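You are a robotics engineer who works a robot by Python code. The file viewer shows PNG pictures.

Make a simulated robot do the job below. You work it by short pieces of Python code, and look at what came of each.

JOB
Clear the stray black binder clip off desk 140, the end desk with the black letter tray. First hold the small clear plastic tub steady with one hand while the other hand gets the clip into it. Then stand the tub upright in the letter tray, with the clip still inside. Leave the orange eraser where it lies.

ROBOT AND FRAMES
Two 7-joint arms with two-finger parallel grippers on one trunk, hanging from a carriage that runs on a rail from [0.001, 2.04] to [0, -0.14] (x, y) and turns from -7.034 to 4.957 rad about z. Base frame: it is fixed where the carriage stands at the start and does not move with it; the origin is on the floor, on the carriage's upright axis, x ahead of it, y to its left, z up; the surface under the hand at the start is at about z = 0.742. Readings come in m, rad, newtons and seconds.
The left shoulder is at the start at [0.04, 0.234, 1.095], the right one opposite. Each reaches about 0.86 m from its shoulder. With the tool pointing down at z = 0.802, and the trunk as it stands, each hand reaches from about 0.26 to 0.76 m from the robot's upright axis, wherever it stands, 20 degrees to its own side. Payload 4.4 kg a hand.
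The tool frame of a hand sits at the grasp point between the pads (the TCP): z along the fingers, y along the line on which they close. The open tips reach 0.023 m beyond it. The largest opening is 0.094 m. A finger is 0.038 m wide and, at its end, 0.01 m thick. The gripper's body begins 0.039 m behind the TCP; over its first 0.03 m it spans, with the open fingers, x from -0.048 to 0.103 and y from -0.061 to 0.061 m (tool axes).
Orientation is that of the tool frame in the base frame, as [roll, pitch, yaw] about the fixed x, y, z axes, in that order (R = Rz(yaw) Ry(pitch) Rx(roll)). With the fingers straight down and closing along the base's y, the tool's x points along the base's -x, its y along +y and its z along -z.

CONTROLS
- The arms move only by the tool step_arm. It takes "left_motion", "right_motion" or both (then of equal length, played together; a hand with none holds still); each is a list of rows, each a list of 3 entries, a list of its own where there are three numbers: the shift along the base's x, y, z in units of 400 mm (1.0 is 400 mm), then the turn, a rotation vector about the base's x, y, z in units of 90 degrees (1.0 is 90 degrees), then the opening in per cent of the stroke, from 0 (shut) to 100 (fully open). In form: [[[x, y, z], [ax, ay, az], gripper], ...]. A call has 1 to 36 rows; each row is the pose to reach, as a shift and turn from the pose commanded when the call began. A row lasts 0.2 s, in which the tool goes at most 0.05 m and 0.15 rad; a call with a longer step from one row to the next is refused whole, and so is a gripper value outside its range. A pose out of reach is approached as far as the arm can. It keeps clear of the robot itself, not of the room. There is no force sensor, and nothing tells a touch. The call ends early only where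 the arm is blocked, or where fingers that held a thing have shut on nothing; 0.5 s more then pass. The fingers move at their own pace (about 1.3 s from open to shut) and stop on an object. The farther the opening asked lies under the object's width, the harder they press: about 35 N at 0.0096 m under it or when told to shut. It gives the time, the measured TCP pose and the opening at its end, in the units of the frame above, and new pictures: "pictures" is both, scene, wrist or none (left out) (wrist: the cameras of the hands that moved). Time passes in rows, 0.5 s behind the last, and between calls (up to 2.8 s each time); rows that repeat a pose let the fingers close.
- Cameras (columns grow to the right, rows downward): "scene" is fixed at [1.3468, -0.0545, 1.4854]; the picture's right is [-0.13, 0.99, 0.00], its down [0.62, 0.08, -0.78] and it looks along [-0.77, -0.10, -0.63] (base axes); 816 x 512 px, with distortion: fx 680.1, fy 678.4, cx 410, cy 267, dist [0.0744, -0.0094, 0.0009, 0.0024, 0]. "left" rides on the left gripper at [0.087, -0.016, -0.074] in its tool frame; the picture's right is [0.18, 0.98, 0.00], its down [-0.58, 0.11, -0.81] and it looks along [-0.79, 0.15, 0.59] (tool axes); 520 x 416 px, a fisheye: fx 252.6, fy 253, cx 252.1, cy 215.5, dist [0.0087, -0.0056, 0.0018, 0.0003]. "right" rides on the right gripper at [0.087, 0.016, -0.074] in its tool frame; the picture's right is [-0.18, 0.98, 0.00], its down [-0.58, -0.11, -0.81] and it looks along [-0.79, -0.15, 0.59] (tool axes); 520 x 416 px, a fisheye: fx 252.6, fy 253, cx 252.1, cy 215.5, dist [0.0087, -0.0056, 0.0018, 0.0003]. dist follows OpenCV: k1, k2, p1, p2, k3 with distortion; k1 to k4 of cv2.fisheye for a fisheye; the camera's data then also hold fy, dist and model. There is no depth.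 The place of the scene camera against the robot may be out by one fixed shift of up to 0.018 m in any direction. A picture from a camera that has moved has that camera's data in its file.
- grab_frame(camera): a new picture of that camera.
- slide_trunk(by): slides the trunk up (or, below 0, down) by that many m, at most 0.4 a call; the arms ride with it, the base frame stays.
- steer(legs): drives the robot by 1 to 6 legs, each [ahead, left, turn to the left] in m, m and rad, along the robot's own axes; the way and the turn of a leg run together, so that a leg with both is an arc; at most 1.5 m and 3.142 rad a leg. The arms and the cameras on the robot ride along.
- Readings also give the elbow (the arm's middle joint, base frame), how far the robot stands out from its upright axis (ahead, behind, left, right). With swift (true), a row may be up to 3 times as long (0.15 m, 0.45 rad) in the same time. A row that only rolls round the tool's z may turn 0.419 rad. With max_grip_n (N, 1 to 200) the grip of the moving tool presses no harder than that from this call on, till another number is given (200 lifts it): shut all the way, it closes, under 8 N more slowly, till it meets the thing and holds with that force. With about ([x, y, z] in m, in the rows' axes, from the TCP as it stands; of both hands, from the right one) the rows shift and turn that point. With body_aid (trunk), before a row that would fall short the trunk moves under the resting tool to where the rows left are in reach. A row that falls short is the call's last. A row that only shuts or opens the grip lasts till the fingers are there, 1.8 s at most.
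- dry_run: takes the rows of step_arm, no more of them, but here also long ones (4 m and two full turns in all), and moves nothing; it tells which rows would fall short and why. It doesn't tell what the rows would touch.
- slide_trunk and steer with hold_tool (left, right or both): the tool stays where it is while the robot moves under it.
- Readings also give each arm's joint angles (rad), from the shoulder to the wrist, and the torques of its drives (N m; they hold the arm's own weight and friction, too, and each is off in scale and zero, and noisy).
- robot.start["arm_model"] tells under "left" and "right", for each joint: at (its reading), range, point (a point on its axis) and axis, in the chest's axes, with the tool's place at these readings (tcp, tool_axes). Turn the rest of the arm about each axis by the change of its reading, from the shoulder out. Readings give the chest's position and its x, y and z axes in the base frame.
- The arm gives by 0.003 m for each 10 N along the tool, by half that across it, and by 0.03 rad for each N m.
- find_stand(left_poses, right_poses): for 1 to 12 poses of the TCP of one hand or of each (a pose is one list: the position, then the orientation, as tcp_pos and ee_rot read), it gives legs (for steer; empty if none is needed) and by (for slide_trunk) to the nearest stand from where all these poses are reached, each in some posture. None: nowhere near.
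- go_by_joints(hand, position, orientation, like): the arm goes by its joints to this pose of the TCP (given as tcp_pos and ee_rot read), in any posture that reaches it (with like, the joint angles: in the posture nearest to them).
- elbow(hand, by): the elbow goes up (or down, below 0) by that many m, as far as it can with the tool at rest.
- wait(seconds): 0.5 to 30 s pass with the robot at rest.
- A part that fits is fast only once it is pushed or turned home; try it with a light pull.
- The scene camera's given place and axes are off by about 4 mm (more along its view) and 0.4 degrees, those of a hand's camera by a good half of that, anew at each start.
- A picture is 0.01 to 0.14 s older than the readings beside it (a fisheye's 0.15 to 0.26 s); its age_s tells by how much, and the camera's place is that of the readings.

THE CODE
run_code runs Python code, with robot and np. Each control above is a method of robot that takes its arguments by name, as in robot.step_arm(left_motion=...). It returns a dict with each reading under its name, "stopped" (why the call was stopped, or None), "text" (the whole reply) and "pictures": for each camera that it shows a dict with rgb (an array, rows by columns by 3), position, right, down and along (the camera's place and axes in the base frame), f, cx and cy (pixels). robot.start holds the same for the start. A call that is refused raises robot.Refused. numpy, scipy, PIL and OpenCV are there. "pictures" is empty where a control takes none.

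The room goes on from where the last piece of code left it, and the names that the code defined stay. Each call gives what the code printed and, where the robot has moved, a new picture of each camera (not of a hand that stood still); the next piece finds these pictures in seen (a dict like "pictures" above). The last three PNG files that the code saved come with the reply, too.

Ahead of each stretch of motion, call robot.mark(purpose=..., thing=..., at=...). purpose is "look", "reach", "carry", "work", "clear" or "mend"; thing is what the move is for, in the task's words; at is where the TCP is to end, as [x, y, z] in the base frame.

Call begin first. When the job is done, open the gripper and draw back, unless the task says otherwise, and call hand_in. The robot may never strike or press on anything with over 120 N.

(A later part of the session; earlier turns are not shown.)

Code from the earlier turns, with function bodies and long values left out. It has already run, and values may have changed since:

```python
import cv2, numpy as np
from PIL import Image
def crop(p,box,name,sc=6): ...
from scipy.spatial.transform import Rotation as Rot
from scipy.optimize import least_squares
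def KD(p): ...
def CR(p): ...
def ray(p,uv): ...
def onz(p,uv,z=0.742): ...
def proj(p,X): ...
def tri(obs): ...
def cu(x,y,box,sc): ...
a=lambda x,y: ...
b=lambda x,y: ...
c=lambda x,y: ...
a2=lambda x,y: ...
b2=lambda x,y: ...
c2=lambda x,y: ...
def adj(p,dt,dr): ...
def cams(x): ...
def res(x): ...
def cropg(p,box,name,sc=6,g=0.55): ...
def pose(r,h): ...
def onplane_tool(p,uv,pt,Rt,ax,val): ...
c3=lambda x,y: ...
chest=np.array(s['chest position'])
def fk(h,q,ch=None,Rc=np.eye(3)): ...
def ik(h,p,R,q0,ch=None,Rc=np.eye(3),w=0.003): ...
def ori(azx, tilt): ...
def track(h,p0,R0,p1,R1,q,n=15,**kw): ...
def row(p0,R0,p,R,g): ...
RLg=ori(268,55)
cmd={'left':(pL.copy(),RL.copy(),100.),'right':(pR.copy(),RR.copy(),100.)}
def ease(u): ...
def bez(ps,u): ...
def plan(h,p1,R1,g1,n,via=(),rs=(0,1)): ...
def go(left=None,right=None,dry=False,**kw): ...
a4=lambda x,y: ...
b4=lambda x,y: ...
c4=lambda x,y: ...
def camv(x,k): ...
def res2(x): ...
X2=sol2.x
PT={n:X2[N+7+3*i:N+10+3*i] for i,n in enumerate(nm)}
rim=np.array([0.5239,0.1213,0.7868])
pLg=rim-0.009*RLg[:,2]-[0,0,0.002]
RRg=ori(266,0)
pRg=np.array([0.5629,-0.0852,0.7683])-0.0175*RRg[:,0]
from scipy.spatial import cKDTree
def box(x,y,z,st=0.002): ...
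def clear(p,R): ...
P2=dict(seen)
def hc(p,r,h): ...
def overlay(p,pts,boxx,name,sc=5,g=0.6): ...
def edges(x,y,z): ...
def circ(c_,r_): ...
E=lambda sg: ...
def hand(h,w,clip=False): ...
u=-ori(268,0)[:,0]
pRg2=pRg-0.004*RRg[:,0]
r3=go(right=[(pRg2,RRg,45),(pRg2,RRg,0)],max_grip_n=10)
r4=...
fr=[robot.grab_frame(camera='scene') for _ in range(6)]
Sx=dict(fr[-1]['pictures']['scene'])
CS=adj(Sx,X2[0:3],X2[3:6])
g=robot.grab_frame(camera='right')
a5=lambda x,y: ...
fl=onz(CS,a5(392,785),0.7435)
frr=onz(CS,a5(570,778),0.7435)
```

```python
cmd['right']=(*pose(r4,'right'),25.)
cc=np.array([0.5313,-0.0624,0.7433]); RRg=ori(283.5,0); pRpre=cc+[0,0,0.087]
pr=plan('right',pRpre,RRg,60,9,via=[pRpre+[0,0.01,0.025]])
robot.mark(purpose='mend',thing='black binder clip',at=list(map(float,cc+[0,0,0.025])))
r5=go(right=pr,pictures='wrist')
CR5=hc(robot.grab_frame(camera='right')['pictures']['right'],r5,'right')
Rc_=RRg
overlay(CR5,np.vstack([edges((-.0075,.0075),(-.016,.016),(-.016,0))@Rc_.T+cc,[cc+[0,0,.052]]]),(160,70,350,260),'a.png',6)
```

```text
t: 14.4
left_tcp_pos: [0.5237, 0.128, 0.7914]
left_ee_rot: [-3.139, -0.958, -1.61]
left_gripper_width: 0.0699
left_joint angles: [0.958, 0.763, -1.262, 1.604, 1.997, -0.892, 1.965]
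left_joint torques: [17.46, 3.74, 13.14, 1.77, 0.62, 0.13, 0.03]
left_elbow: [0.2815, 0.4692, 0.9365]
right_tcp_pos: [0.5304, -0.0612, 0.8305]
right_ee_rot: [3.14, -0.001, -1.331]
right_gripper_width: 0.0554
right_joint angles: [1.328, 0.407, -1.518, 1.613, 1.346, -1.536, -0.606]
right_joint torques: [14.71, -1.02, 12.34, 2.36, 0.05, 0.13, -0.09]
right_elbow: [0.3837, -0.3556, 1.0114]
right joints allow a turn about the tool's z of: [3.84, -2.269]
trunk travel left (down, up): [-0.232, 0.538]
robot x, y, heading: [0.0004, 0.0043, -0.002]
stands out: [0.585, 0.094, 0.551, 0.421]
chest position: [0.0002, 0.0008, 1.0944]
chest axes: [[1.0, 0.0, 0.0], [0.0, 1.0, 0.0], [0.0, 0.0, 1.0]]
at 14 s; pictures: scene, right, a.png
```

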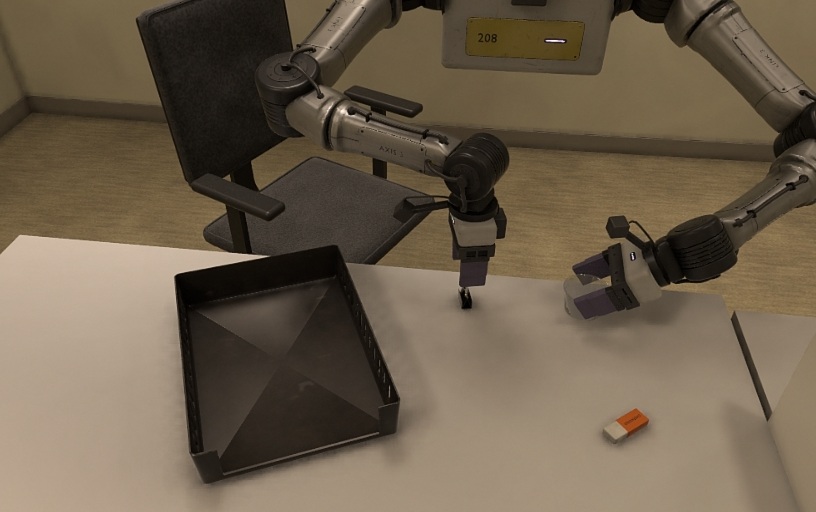

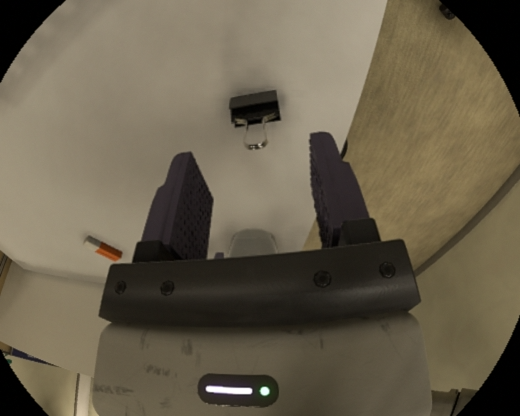

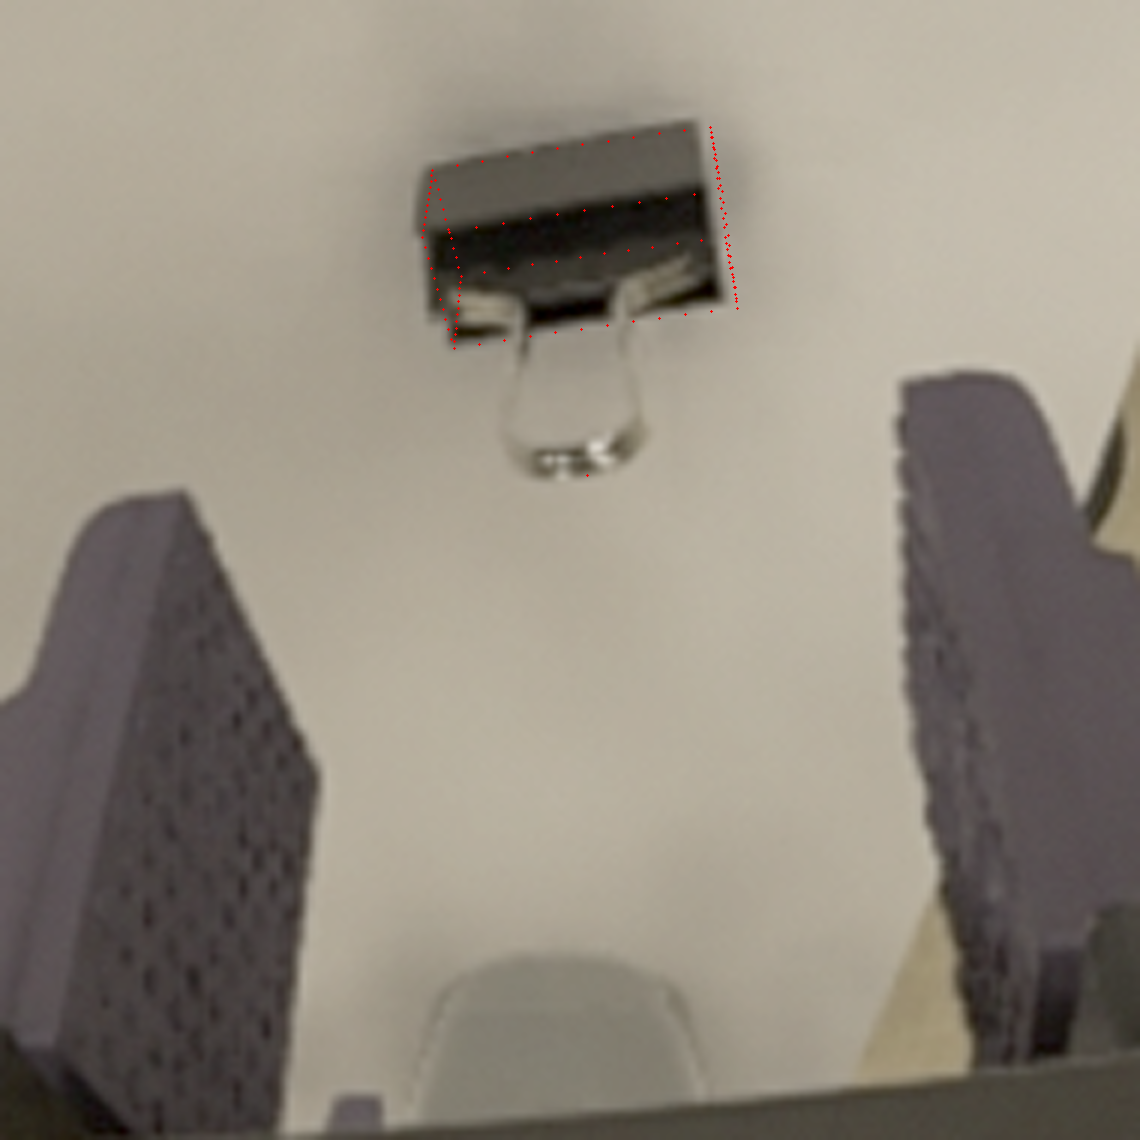

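```python
a6=lambda x,y:cu(x,y,(160,70),6)
e1=onz(CR5,a6(427,165),0.7435); e2=onz(CR5,a6(696,120),0.7435); t1=onz(CR5,a6(416,235),0.7593); t2=onz(CR5,a6(704,187),0.7593)
az=np.degrees(np.arctan2(*((e1-e2+t1-t2)[[1,0]]))); print(e1,e2,t1,t2,az,np.linalg.norm(e1-e2))
assert abs(az-13.5)<5
RRg=ori(270+az,0); cc=(e1+e2)/2-0.0075*RRg[:,0]; cc[2]=0.7433
cmd['right']=(pose(r5,'right')[0],cmd['right'][1],60.)
pRg=cc+[0,0,0.0248]-0.002*RRg[:,0]; print(cc,pRg)
pr=plan('right',pRg,RRg,48,6)+[(pRg,RRg,0)]
r6=go(right=pr,max_grip_n=20,pictures='wrist')
cropg(r6['pictures']['right'],(160,110,350,270),'a.png',5)
```

```text
[ 0.5492 -0.0666  0.7435] [ 0.5191 -0.0742  0.7435] [ 0.5493 -0.0661  0.7593] [ 0.5194 -0.0737  0.7593] 14.217646328189483 0.03098460540343073
[ 0.5323 -0.0632  0.7433] [ 0.5318 -0.0612  0.7681]
t: 17.0
left_tcp_pos: [0.5237, 0.1281, 0.7914]
left_ee_rot: [-3.139, -0.958, -1.61]
left_gripper_width: 0.0699
left_joint angles: [0.956, 0.761, -1.262, 1.602, 1.997, -0.89, 1.963]
left_joint torques: [16.86, 3.93, 12.52, 1.76, 0.52, 0.19, 0.0]
left_elbow: [0.2815, 0.4692, 0.9365]
right_tcp_pos: [0.5323, -0.0603, 0.7693]
right_ee_rot: [3.141, 0.001, -1.323]
right_gripper_width: 0.0314
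right_joint angles: [1.25, 0.382, -1.573, 1.538, 1.278, -1.442, -0.646]
right_joint torques: [14.46, -1.47, 12.13, 2.59, 0.04, 0.19, -0.11]
right_elbow: [0.381, -0.3451, 0.9834]
right joints allow a turn about the tool's z of: [4.014, -2.269]
trunk travel left (down, up): [-0.232, 0.538]
robot x, y, heading: [0.0004, 0.0043, -0.002]
stands out: [0.586, 0.094, 0.551, 0.411]
chest position: [-0.0006, 0.0001, 1.096]
chest axes: [[1.0, 0.0, 0.0], [0.0, 1.0, 0.0], [0.0, 0.0, 1.0]]
at 17 s; pictures: scene, right, a.png
```

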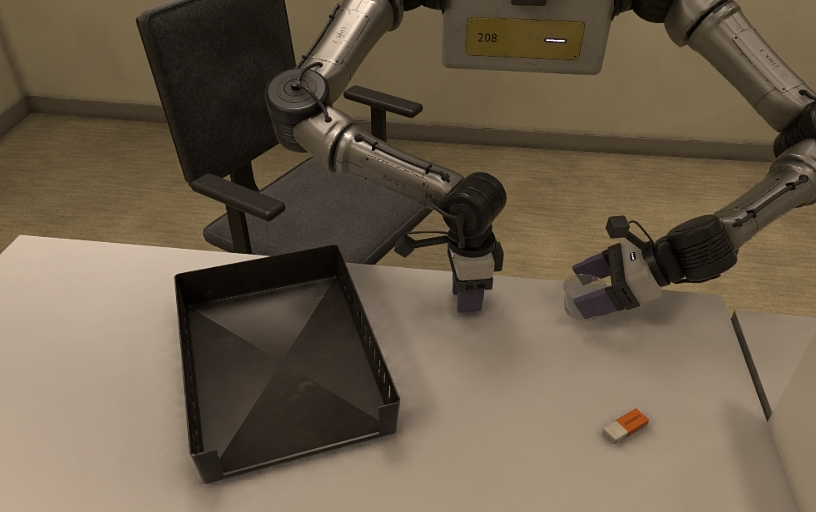

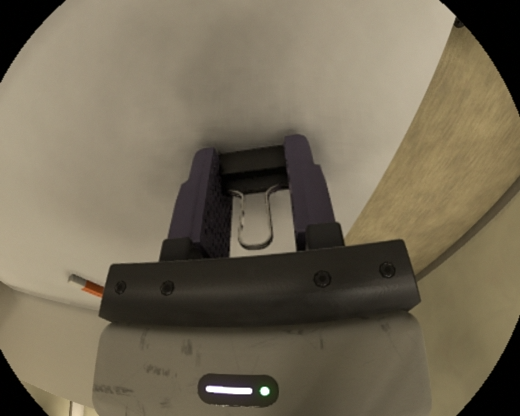

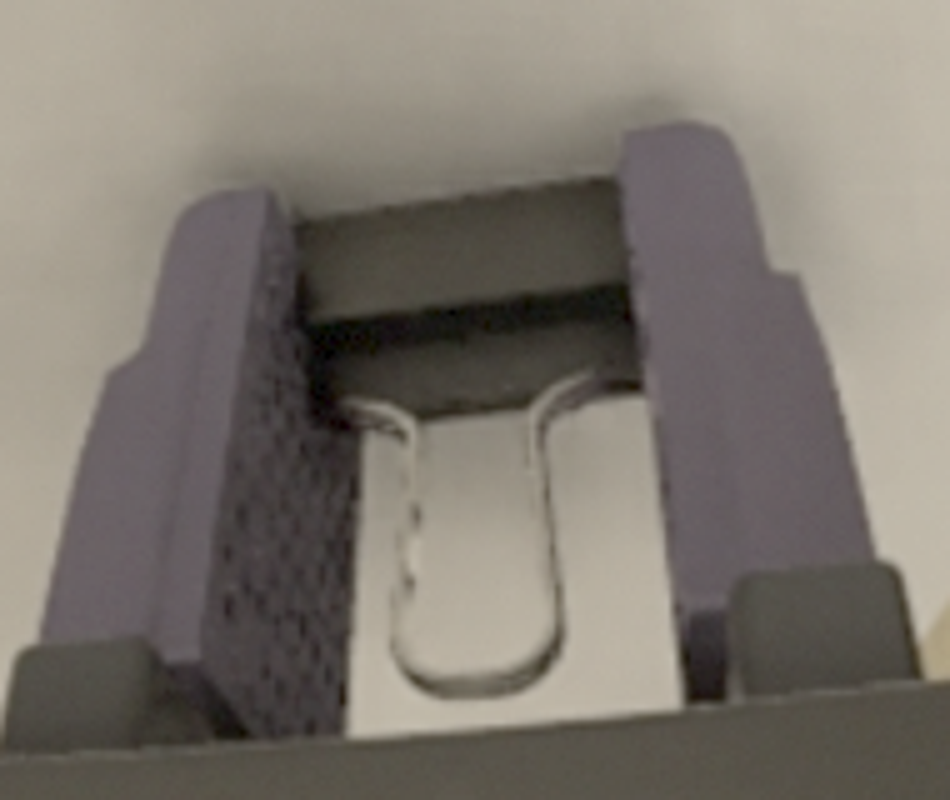

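```python
HR=hand('right',0.037); HR['clip']=np.vstack([box((-.0055,.0095),(-.016,.016),(.001,.026)),box((0,.004),(-.007,.007),(-.027,.001))])
RRd=ori(268,-40)
for off in[(-0.004,0.023),(-0.006,0.023),(-0.006,0.025),(-0.014,0.036),(-0.022,0.046)]:
    print(off,{k:float(v) for k,v in clear(rim+u*off[0]+[0,0,off[1]],RRd).items()})
pRd=rim+u*-0.005+[0,0,0.023]
robot.mark(purpose='carry',thing='black binder clip',at=list(map(float,pRd)))
pm=pRg+[0,0.025,0.022]
r7=go(right=plan('right',pm,ori(281,-8),0,5,via=[pRg+[0,0,0.015]],rs=(0.2,1)),pictures='wrist')
cropg(robot.grab_frame(camera='right')['pictures']['right'],(160,110,350,270),'a.png',5)
```

```text
(-0.004, 0.023) {'fing-fing': 4.0, 'fing-body': 17.9, 'fing-tub': 3.8, 'body-cam': 20.4, 'clip-fing': 19.0, 'clip-tub': 12.2}
(-0.006, 0.023) {'fing-fing': 4.2, 'fing-body': 19.5, 'fing-tub': 3.1, 'body-cam': 21.9, 'clip-fing': 19.0, 'clip-tub': 13.4}
(-0.006, 0.025) {'fing-fing': 4.9, 'fing-body': 18.4, 'fing-tub': 3.7, 'body-cam': 20.7, 'clip-fing': 19.0, 'clip-tub': 14.5}
(-0.014, 0.036) {'fing-fing': 7.0, 'fing-body': 18.6, 'fing-tub': 6.6, 'body-cam': 20.9, 'clip-fing': 19.0, 'clip-tub': 19.6}
(-0.022, 0.046) {'fing-fing': 11.0, 'fing-body': 19.7, 'fing-tub': 16.2, 'body-cam': 21.7, 'clip-fing': 19.8, 'clip-tub': 23.9}
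t: 18.4
left_tcp_pos: [0.5237, 0.128, 0.7914]
left_ee_rot: [-3.139, -0.958, -1.61]
left_gripper_width: 0.0699
left_joint angles: [0.956, 0.761, -1.262, 1.602, 1.997, -0.89, 1.963]
left_joint torques: [16.59, 4.02, 13.38, 1.96, 0.56, 0.06, -0.03]
left_elbow: [0.2815, 0.4692, 0.9365]
right_tcp_pos: [0.5321, -0.0361, 0.7902]
right_ee_rot: [-3.141, 0.143, -1.375]
right_gripper_width: 0.0313
right_joint angles: [1.234, 0.382, -1.494, 1.546, 1.342, -1.395, -0.616]
right_joint torques: [14.65, -1.74, 12.68, 2.41, 0.23, 0.34, -0.17]
right_elbow: [0.3794, -0.3442, 0.9804]
right joints allow a turn about the tool's z of: [4.014, -2.269]
trunk travel left (down, up): [-0.232, 0.538]
robot x, y, heading: [0.0004, 0.0043, -0.002]
stands out: [0.588, 0.094, 0.551, 0.414]
chest position: [-0.0006, 0.0001, 1.096]
chest axes: [[1.0, 0.0, 0.0], [0.0, 1.0, 0.0], [0.0, 0.0, 1.0]]
at 18 s; pictures: scene, right, a.png
```

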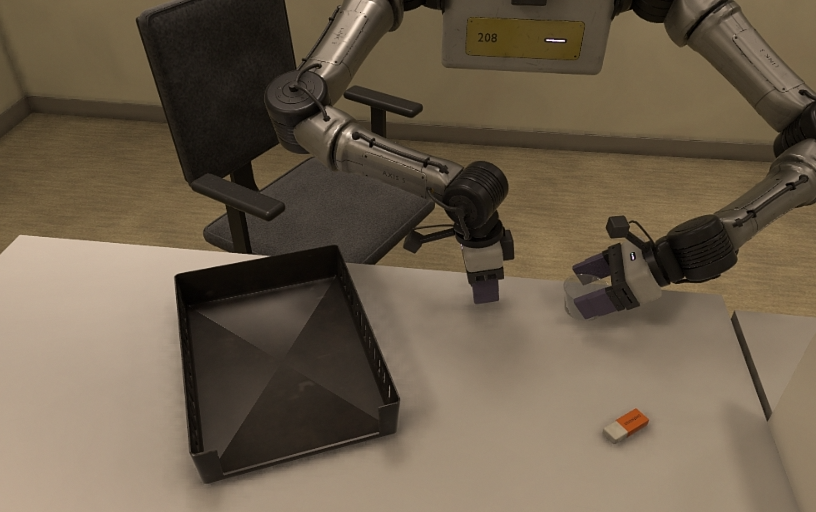

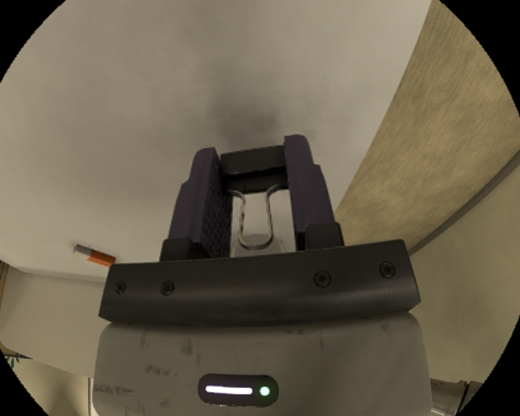

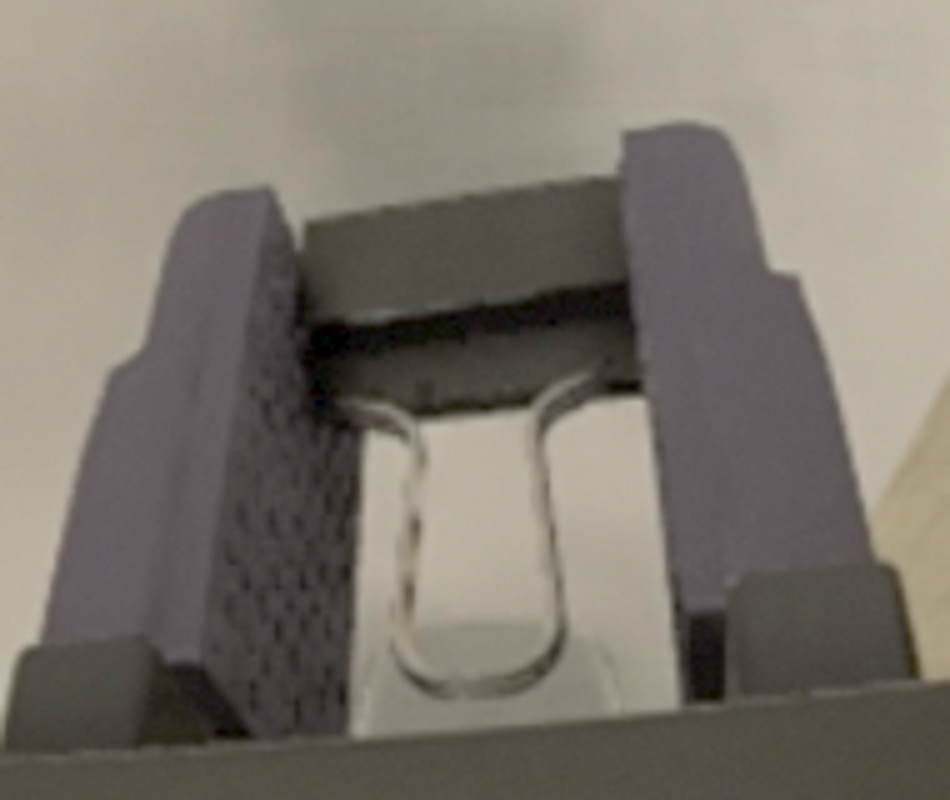

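```python
pRp=rim+u*-0.012+[0,0,0.037]
pr=plan('right',pRp,RRd,0,11,via=[pm+[0,0.04,0.04],pRp-u*0.035+[0,0,0.018]],rs=(0,0.8))
cl=[float(min(list(clear(p_,R_).values())+[99])) for p_,R_,_ in pr]; print(cl,go(right=pr,dry=True)); assert min(cl)>5
r8=go(right=pr,pictures='wrist')
gl=robot.grab_frame(camera='left')['pictures']['left']; gr=robot.grab_frame(camera='right')['pictures']['right']; gs=robot.grab_frame(camera='scene')['pictures']['scene']
cropg(gl,(110,0,410,270),'a.png',4); cropg(gr,(130,70,380,270),'b.png',4); cropg(gs,(470,150,700,340),'c.png',5)
```

```text
[99.0, 99.0, 99.0, 99.0, 99.0, 99.0, 20.4, 14.4, 8.1, 6.9, 7.0] every row is in reach
t: 20.8
left_tcp_pos: [0.5238, 0.1281, 0.7916]
left_ee_rot: [-3.139, -0.958, -1.61]
left_gripper_width: 0.0699
left_joint angles: [0.958, 0.763, -1.262, 1.604, 1.997, -0.892, 1.965]
left_joint torques: [16.63, 3.69, 13.36, 2.02, 0.58, 0.09, 0.03]
left_elbow: [0.2815, 0.4692, 0.9365]
right_tcp_pos: [0.524, 0.1102, 0.8238]
right_ee_rot: [-3.141, 0.701, -1.603]
right_gripper_width: 0.0311
right_joint angles: [1.091, 0.216, -1.307, 1.494, 1.353, -1.016, -0.414]
right_joint torques: [14.13, -3.22, 11.8, 4.13, 0.27, 0.75, -0.04]
right_elbow: [0.3736, -0.2866, 0.9334]
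right joints allow a turn about the tool's z of: [3.84, -2.618]
trunk travel left (down, up): [-0.232, 0.538]
robot x, y, heading: [0.0004, 0.0043, -0.002]
stands out: [0.585, 0.094, 0.551, 0.358]
chest position: [0.0002, 0.0009, 1.0948]
chest axes: [[1.0, 0.0, 0.0], [0.0, 1.0, 0.0001], [0.0, -0.0001, 1.0]]
at 21 s; pictures: scene, right, a.png, b.png, c.png
```

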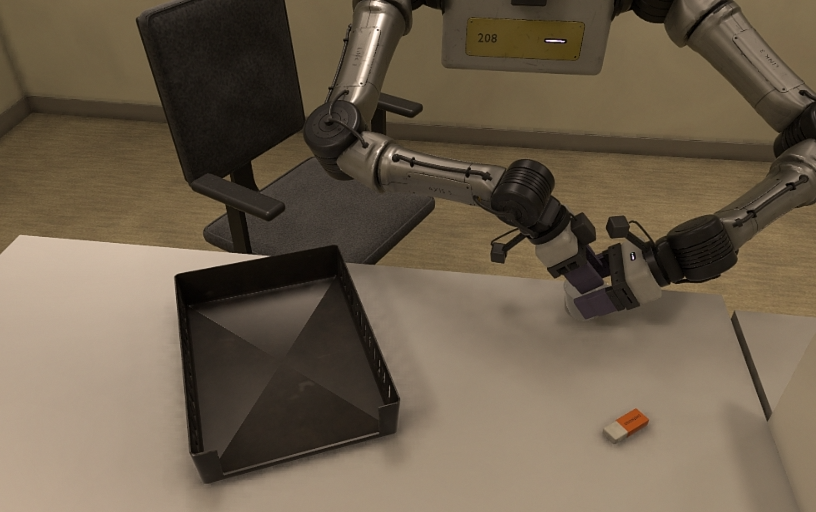

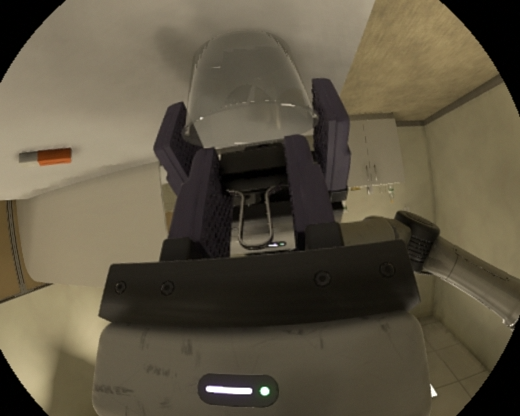

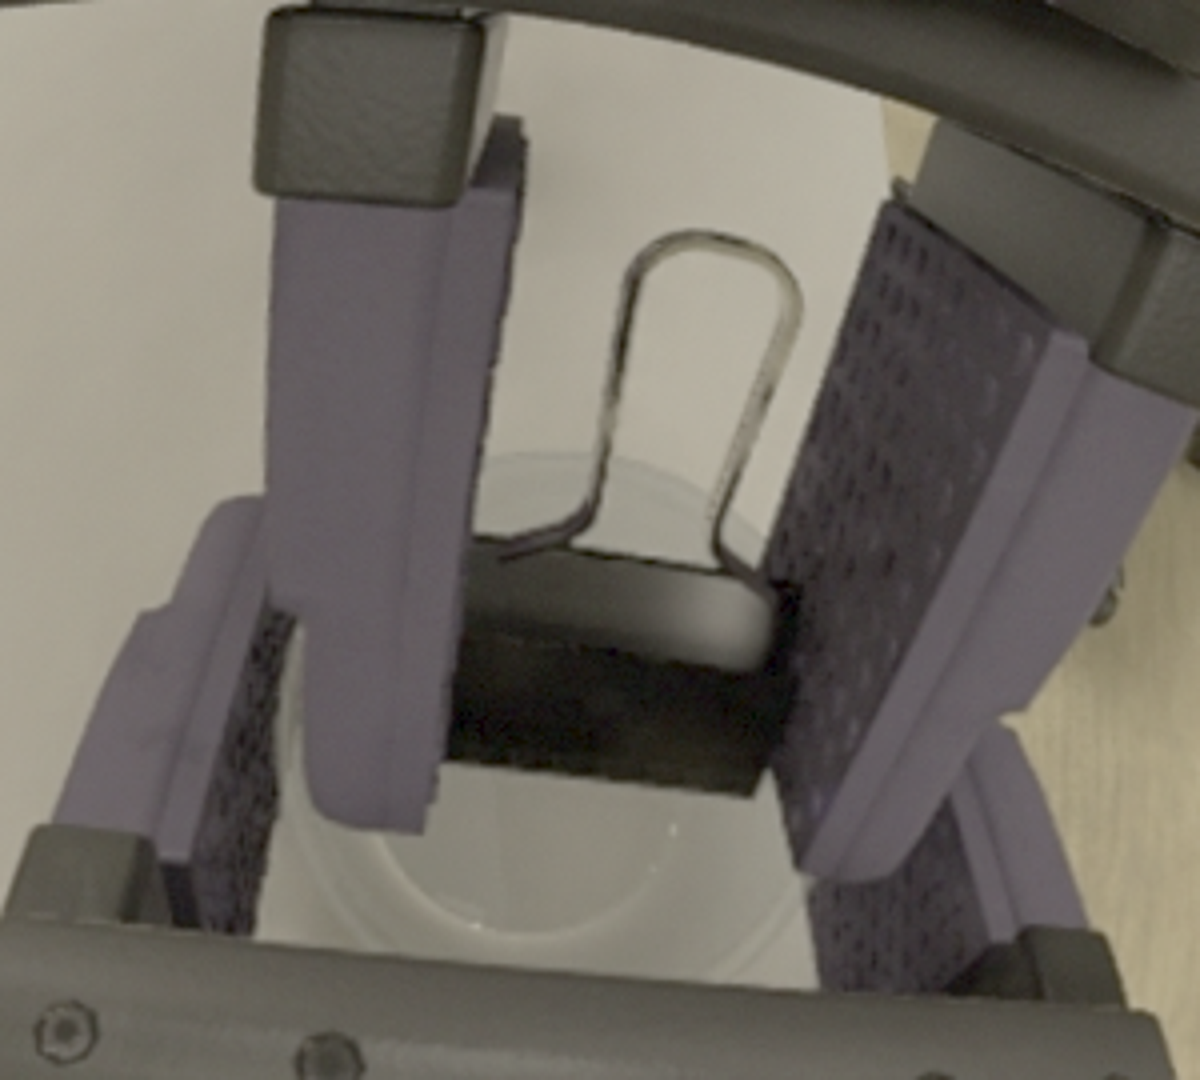

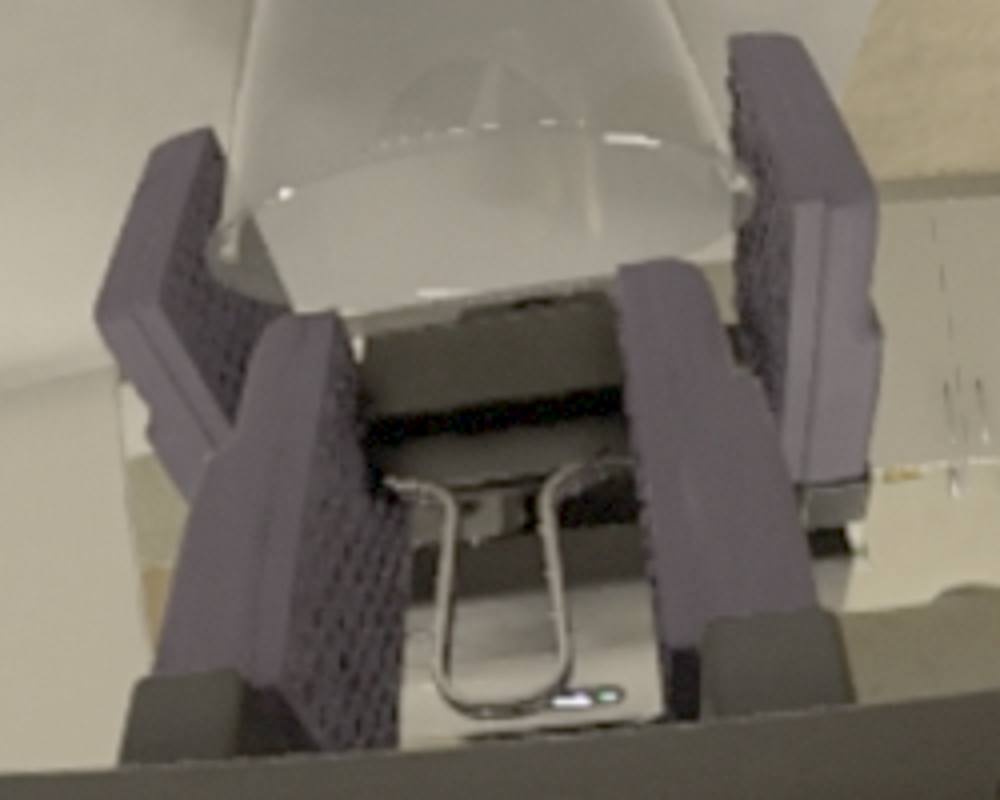

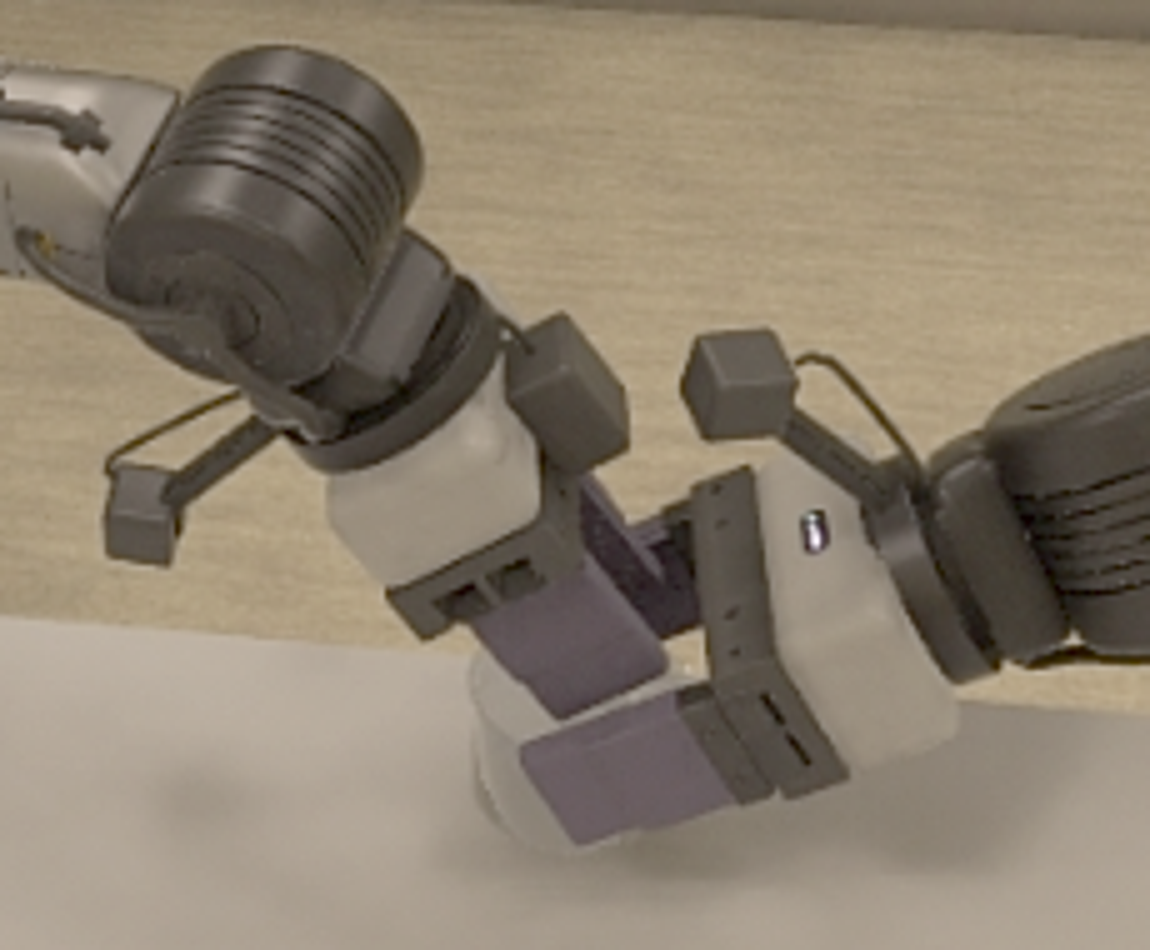

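```python
pL8,RL8=pose(r8,'left'); pR8,RR8=pose(r8,'right'); c8=hc(gr,r8,'right'); l8=hc(gl,r8,'left')
b8=lambda x,y:cu(x,y,(130,70),4); a8=lambda x,y:cu(x,y,(110,0),4)
def f(d):
    r=[]
    for uv,(sx,sy) in[((210,128),(-1,-1)),((730,35),(-1,1)),((160,300),(1,-1)),((795,203),(1,1))]:
        r+=list(proj(c8,pL8+RL8@[sx*.0181,sy*.035,.023]-d)[0]-b8(*uv))
    for uv,(sx,sy) in[((424,834),(-1,-1)),((798,868),(-1,1))]:
        r+=list(proj(l8,pR8+d+RR8@[sx*.0181,sy*.0156,.023])[0]-a8(*uv))
    return r
o=least_squares(f,np.zeros(3),x_scale=.001); print(o.x,o.fun)
pts=np.array([onz(hc(P2['left'],r8,'left'),cu(*q,(140,90),5),0.7868) for q in[(530,113),(340,185),(230,325),(770,195),(905,480),(865,655),(755,775),(310,725)]])
o2=least_squares(lambda x:np.hypot(pts[:,0]-x[0],pts[:,1]-x[1])-x[2],[.52,.12,.035]); print(o2.x)
rel=pR8+o.x-np.r_[o2.x[:2],0.7868]; print('right TCP from rim centre: along',rel@u,'across',rel@RRd[:,1],'up',rel[2])
```

```text
[-0.0009 -0.0022 -0.0027] [ 1.0194 -0.9345 -0.7373  0.5689  0.0318 -0.5851 -0.7994 -0.9183  4.0758
 -0.3629 -4.9343  0.4392]
[0.5243 0.1212 0.0348]
right TCP from rim centre: along -0.013232482939728223 across 0.0007291507244023121 up 0.0342850747967165
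at 21 s; pictures: none, as the robot has not moved
```

```python
pRd=pRp+u*0.008+[0.0004,0,-0.013]
r9=go(right=plan('right',pRd,RRd,0,4)+[(pRd,RRd,39)],pictures='wrist')
gl=robot.grab_frame(camera='left')['pictures']['left']; gr=robot.grab_frame(camera='right')['pictures']['right']
cropg(gl,(110,0,410,270),'a.png',4); cropg(gr,(130,20,380,270),'b.png',4)
```

```text
t: 22.3
left_tcp_pos: [0.5238, 0.1279, 0.7916]
left_ee_rot: [-3.139, -0.958, -1.61]
left_gripper_width: 0.07
left_joint angles: [0.958, 0.763, -1.262, 1.604, 1.997, -0.892, 1.965]
left_joint torques: [17.04, 4.26, 13.46, 1.72, 0.53, 0.1, 0.07]
left_elbow: [0.2815, 0.4692, 0.9365]
right_tcp_pos: [0.525, 0.1181, 0.8098]
right_ee_rot: [3.141, 0.7, -1.605]
right_gripper_width: 0.0365
right_joint angles: [1.073, 0.194, -1.316, 1.456, 1.342, -0.997, -0.431]
right_joint torques: [14.04, -3.2, 11.81, 4.04, 0.4, 0.65, -0.07]
right_elbow: [0.3727, -0.2779, 0.924]
right joints allow a turn about the tool's z of: [3.84, -2.618]
trunk travel left (down, up): [-0.232, 0.538]
robot x, y, heading: [0.0004, 0.0043, -0.002]
stands out: [0.585, 0.094, 0.551, 0.349]
chest position: [0.0002, 0.0008, 1.0948]
chest axes: [[1.0, 0.0, 0.0], [0.0, 1.0, 0.0], [0.0, 0.0, 1.0]]
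at 22 s; pictures: scene, right, a.png, b.png
```

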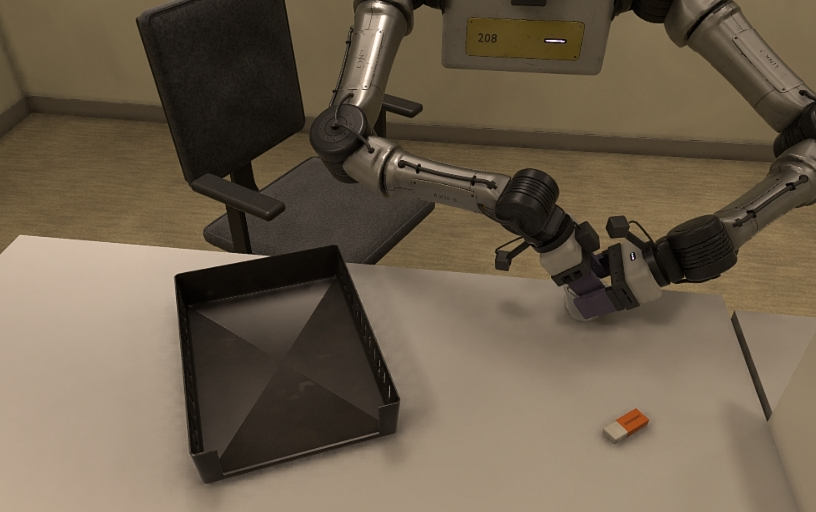

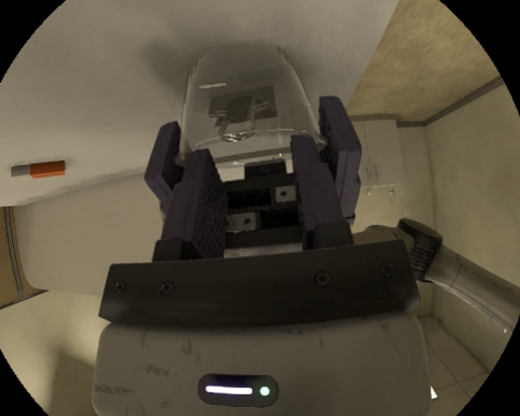

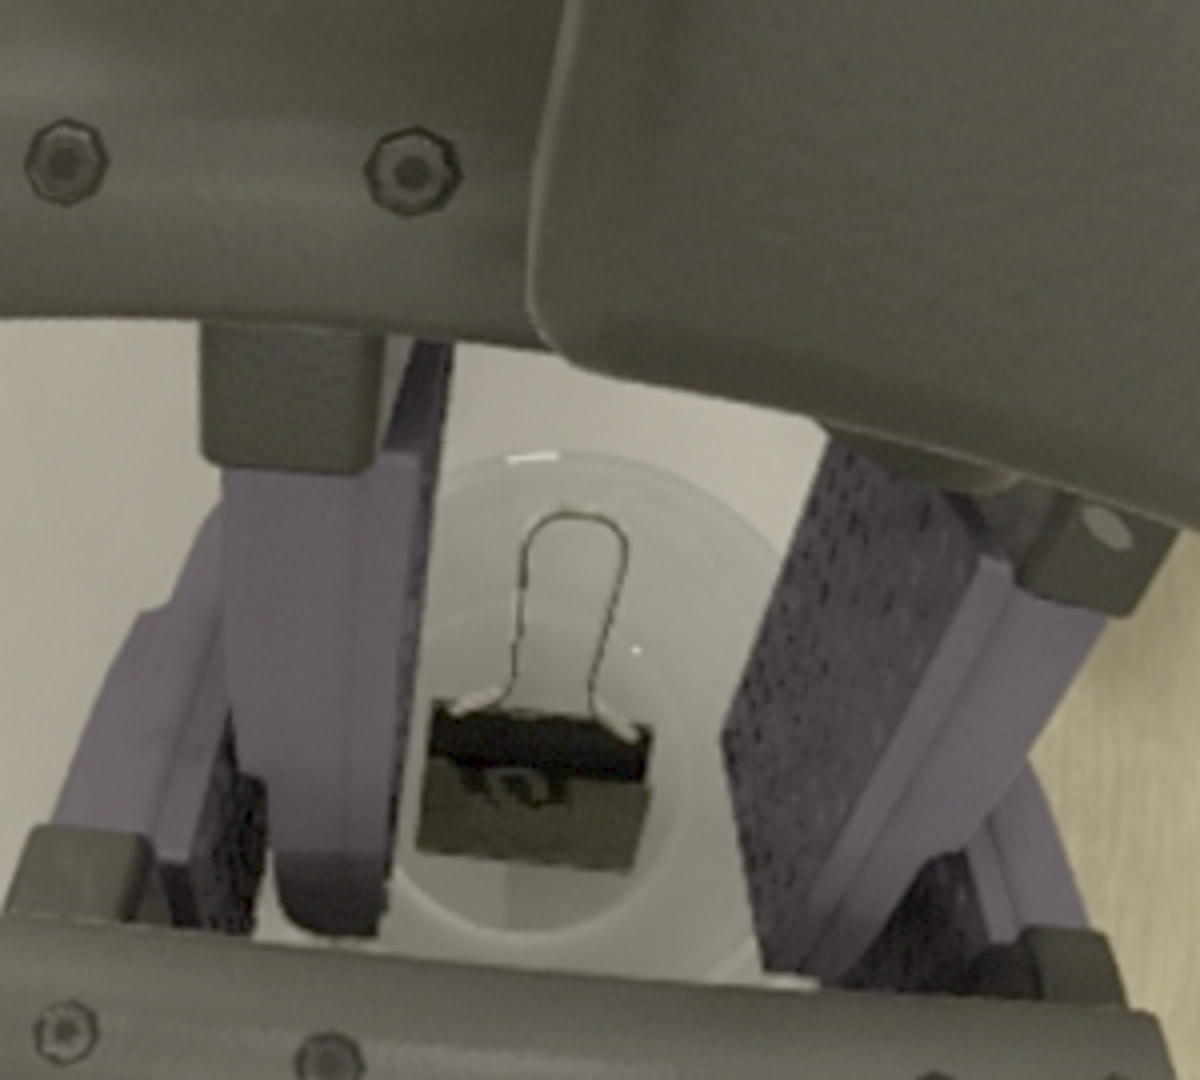

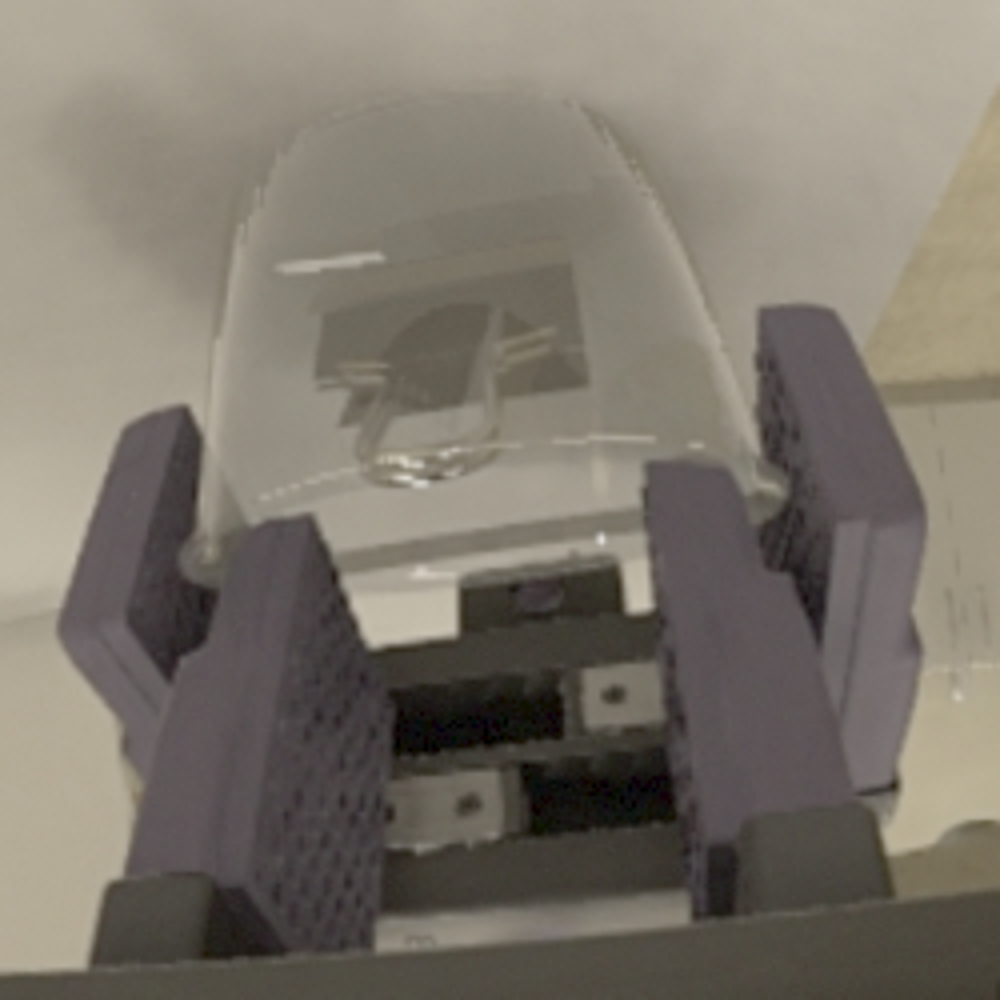

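```python
L1c=camv(X2,'L1')
print('seat corners',tri([(L1c,(457,122)),(CS,(434,201))]),tri([(L1c,(464,55)),(CS,(315,157))]))
for z in(0.9,0.95,1.0,1.05): print('backrest corner if z',z,onz(CS,(137,17),z))
print('armrest post foot',onz(CS,(240,250),0.43),'backrest bottom',onz(CS,(188,182),0.6))
BL=onz(CS,a2(708,62),0.8075); cor=[BL,PT['trayFLtop'],PT['trayFRtop'],PT['trayBRtop']]; print(np.array(cor),np.mean(cor,0))
W=np.vstack([np.c_[(cor[i]+(cor[(i+1)%4]-cor[i])*np.linspace(0,1,120)[:,None])[:,:2],np.full(120,z)] for i in range(4) for z in np.linspace(.745,.808,20)])
TW=cKDTree(W); HLo=np.vstack(list(hand('left',0.094).values()))
qL=np.array(r9['left_joint angles'])
for dy,hd in[(-0.14,0),(-0.14,-0.15)]:
  for tg in[(0.69,-0.32),(0.665,-0.325),(0.65,-0.34)]:
    for az in(285,295):
        Rc=Rot.from_euler('z',hd).as_matrix(); ch=chest+[0,dy,0]; R_=ori(az,55); p_=np.r_[tg,0.796]
        p0,R0,_=fk('left',qL,ch,Rc); q,e=track('left',p0,R0,p_,R_,qL,ch=ch,Rc=Rc); J=fk('left',q,ch,Rc)[2]
        fa=TW.query(J[3]+(J[5]-J[3])*np.linspace(0,1,30)[:,None])[0].min()
        print(hd,tg,az,q.round(2),round(e,4),'hand',round(TW.query(HLo@R_.T+p_)[0].min(),3),'forearm axis',round(fa,3))
```

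```text
seat corners (array([-0.1987, -0.178 ,  0.4431]), [0.0019, 0.0019]) (array([-0.3809, -0.5522,  0.4453]), [0.0034, 0.0034])
backrest corner if z 0.9 [-0.1969 -0.893   0.9   ]
backrest corner if z 0.95 [-0.0616 -0.8187  0.95  ]
backrest corner if z 1.0 [ 0.0737 -0.7443  1.    ]
backrest corner if z 1.05 [ 0.2089 -0.67    1.05  ]
armrest post foot [ 0.0619 -0.6375  0.43  ] backrest bottom [ 0.0311 -0.7468  0.6   ]
[[ 0.4948 -0.2736  0.8075]
 [ 0.7965 -0.1301  0.8081]
 [ 0.904  -0.3545  0.8063]
 [ 0.6008 -0.4988  0.8071]] [ 0.699  -0.3143  0.8073]
0 (0.69, -0.32) 285 [ 1.21 -0.34 -1.19  0.19  1.96 -0.78  1.85] 0.0053 hand 0.015 forearm axis 0.083
0 (0.69, -0.32) 295 [ 1.17 -0.21 -1.32  0.51  1.76 -0.57  2.31] 0.0001 hand 0.017 forearm axis 0.081
0 (0.665, -0.325) 285 [ 1.16 -0.18 -1.3   0.57  1.84 -0.69  2.14] 0.0001 hand 0.014 forearm axis 0.082
0 (0.665, -0.325) 295 [ 1.17 -0.11 -1.42  0.75  1.61 -0.51  2.58] 0.0 hand 0.015 forearm axis 0.082
0 (0.65, -0.34) 285 [ 1.15 -0.17 -1.34  0.65  1.79 -0.65  2.24] 0.0 hand 0.015 forearm axis 0.081
0 (0.65, -0.34) 295 [ 1.17 -0.12 -1.45  0.81  1.53 -0.49  2.7 ] 0.0 hand 0.018 forearm axis 0.081
-0.15 (0.69, -0.32) 285 [ 1.16  0.05 -1.32  0.74  1.83 -0.64  2.25] 0.0 hand 0.015 forearm axis 0.081
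-0.15 (0.69, -0.32) 295 [ 1.18  0.1  -1.44  0.88  1.58 -0.47  2.7 ] 0.0 hand 0.017 forearm axis 0.081
-0.15 (0.665, -0.325) 285 [ 1.15  0.11 -1.38  0.91  1.73 -0.58  2.43] 0.0 hand 0.014 forearm axis 0.082
-0.15 (0.665, -0.325) 295 [ 1.18  0.14 -1.47  1.02  1.39 -0.45  2.93] 0.0 hand 0.015 forearm axis 0.082
-0.15 (0.65, -0.34) 285 [ 1.16  0.1  -1.41  0.96  1.67 -0.55  2.52] 0.0 hand 0.015 forearm axis 0.081
-0.15 (0.65, -0.34) 295 [ 1.12  0.12 -1.37  1.06  1.23 -0.51  3.  ] 0.0001 hand 0.018 forearm axis 0.081
at 22 s; pictures: none, as the robot has not moved
```

```python
pPark=np.array([0.48,-0.35,0.98]); RPark=ori(220,0)
pr=plan('right',pPark,RPark,39,18,via=[pRd-u*0.07+[0,0,0.11],pPark+[0.03,0.2,0]],rs=(0.2,1))
pr=[(p_,R_,39+61*ease(np.clip((i-5)/9,0,1))) for i,(p_,R_,g_) in enumerate(pr)]
HR.pop('clip',None)
cl=[float(min(list(clear(p_,R_).values())+[99])) for p_,R_,_ in pr]; dr=go(right=pr,dry=True); print(cl,dr); assert min(cl)>3 and 'every row' in dr
robot.mark(purpose='clear',thing='black binder clip',at=list(map(float,pPark)))
r10=go(right=pr)
assert r10['stopped'] is None
pT=np.array([0.66,-0.33,0.796]); RT=ori(296,55)
robot.mark(purpose='carry',thing='small clear plastic tub',at=list(map(float,pT)))
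r11=go(left=plan('left',pLg+[0.015,-0.02,0.035],RLg,0,5,via=[pLg+[0,0,0.025]]),pictures='wrist')
cropg(robot.grab_frame(camera='left')['pictures']['left'],(140,90,380,270),'a.png',4)
```

```text
[3.9, 6.1, 11.7, 29.7, 99.0, 99.0, 99.0, 99.0, 99.0, 99.0, 99.0, 99.0, 99.0, 99.0, 99.0, 99.0, 99.0, 99.0] every row is in reach
t: 26.4
left_tcp_pos: [0.5238, 0.128, 0.7916]
left_ee_rot: [-3.139, -0.958, -1.61]
left_gripper_width: 0.0699
left_joint angles: [0.956, 0.763, -1.262, 1.604, 1.997, -0.892, 1.963]
left_joint torques: [16.8, 4.23, 13.51, 1.63, 0.59, 0.2, 0.03]
left_elbow: [0.2815, 0.4692, 0.9365]
right_tcp_pos: [0.4811, -0.3492, 0.9807]
right_ee_rot: [3.141, 0.007, -2.439]
right_gripper_width: 0.0917
right_joint angles: [1.426, 1.105, -1.25, 1.908, 1.574, -1.765, 0.091]
right_joint torques: [10.21, 0.73, 12.76, 1.01, 0.15, 0.15, -0.13]
right_elbow: [0.2347, -0.5578, 1.0763]
right joints allow a turn about the tool's z of: [2.793, -2.967]
trunk travel left (down, up): [-0.232, 0.538]
robot x, y, heading: [0.0004, 0.0043, -0.002]
stands out: [0.585, 0.094, 0.551, 0.632]
chest position: [0.0003, 0.0009, 1.095]
chest axes: [[1.0, 0.0, 0.0001], [0.0, 1.0, 0.0001], [-0.0001, -0.0001, 1.0]]
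t: 27.9
left_tcp_pos: [0.5386, 0.1086, 0.8265]
left_ee_rot: [-3.139, -0.958, -1.61]
left_gripper_width: 0.0699
left_joint angles: [1.025, 0.723, -1.255, 1.602, 1.981, -0.916, 2.051]
left_joint torques: [17.95, 3.44, 13.73, 1.37, 0.52, 0.24, 0.08]
left_elbow: [0.3008, 0.4607, 0.9468]
right_tcp_pos: [0.481, -0.349, 0.9807]
right_ee_rot: [3.141, 0.009, -2.439]
right_gripper_width: 0.0917
right_joint angles: [1.426, 1.105, -1.25, 1.908, 1.574, -1.765, 0.091]
right_joint torques: [10.79, 0.35, 12.76, 0.73, 0.09, 0.18, -0.12]
right_elbow: [0.2347, -0.5578, 1.0763]
left joints allow a turn about the tool's z of: [5.061, -1.396]
trunk travel left (down, up): [-0.232, 0.538]
robot x, y, heading: [0.0004, 0.0043, -0.002]
stands out: [0.601, 0.094, 0.539, 0.632]
chest position: [0.0002, 0.0008, 1.095]
chest axes: [[1.0, 0.0, 0.0], [0.0, 1.0, 0.0], [0.0, 0.0, 1.0]]
at 28 s; pictures: scene, right, left, a.png
```

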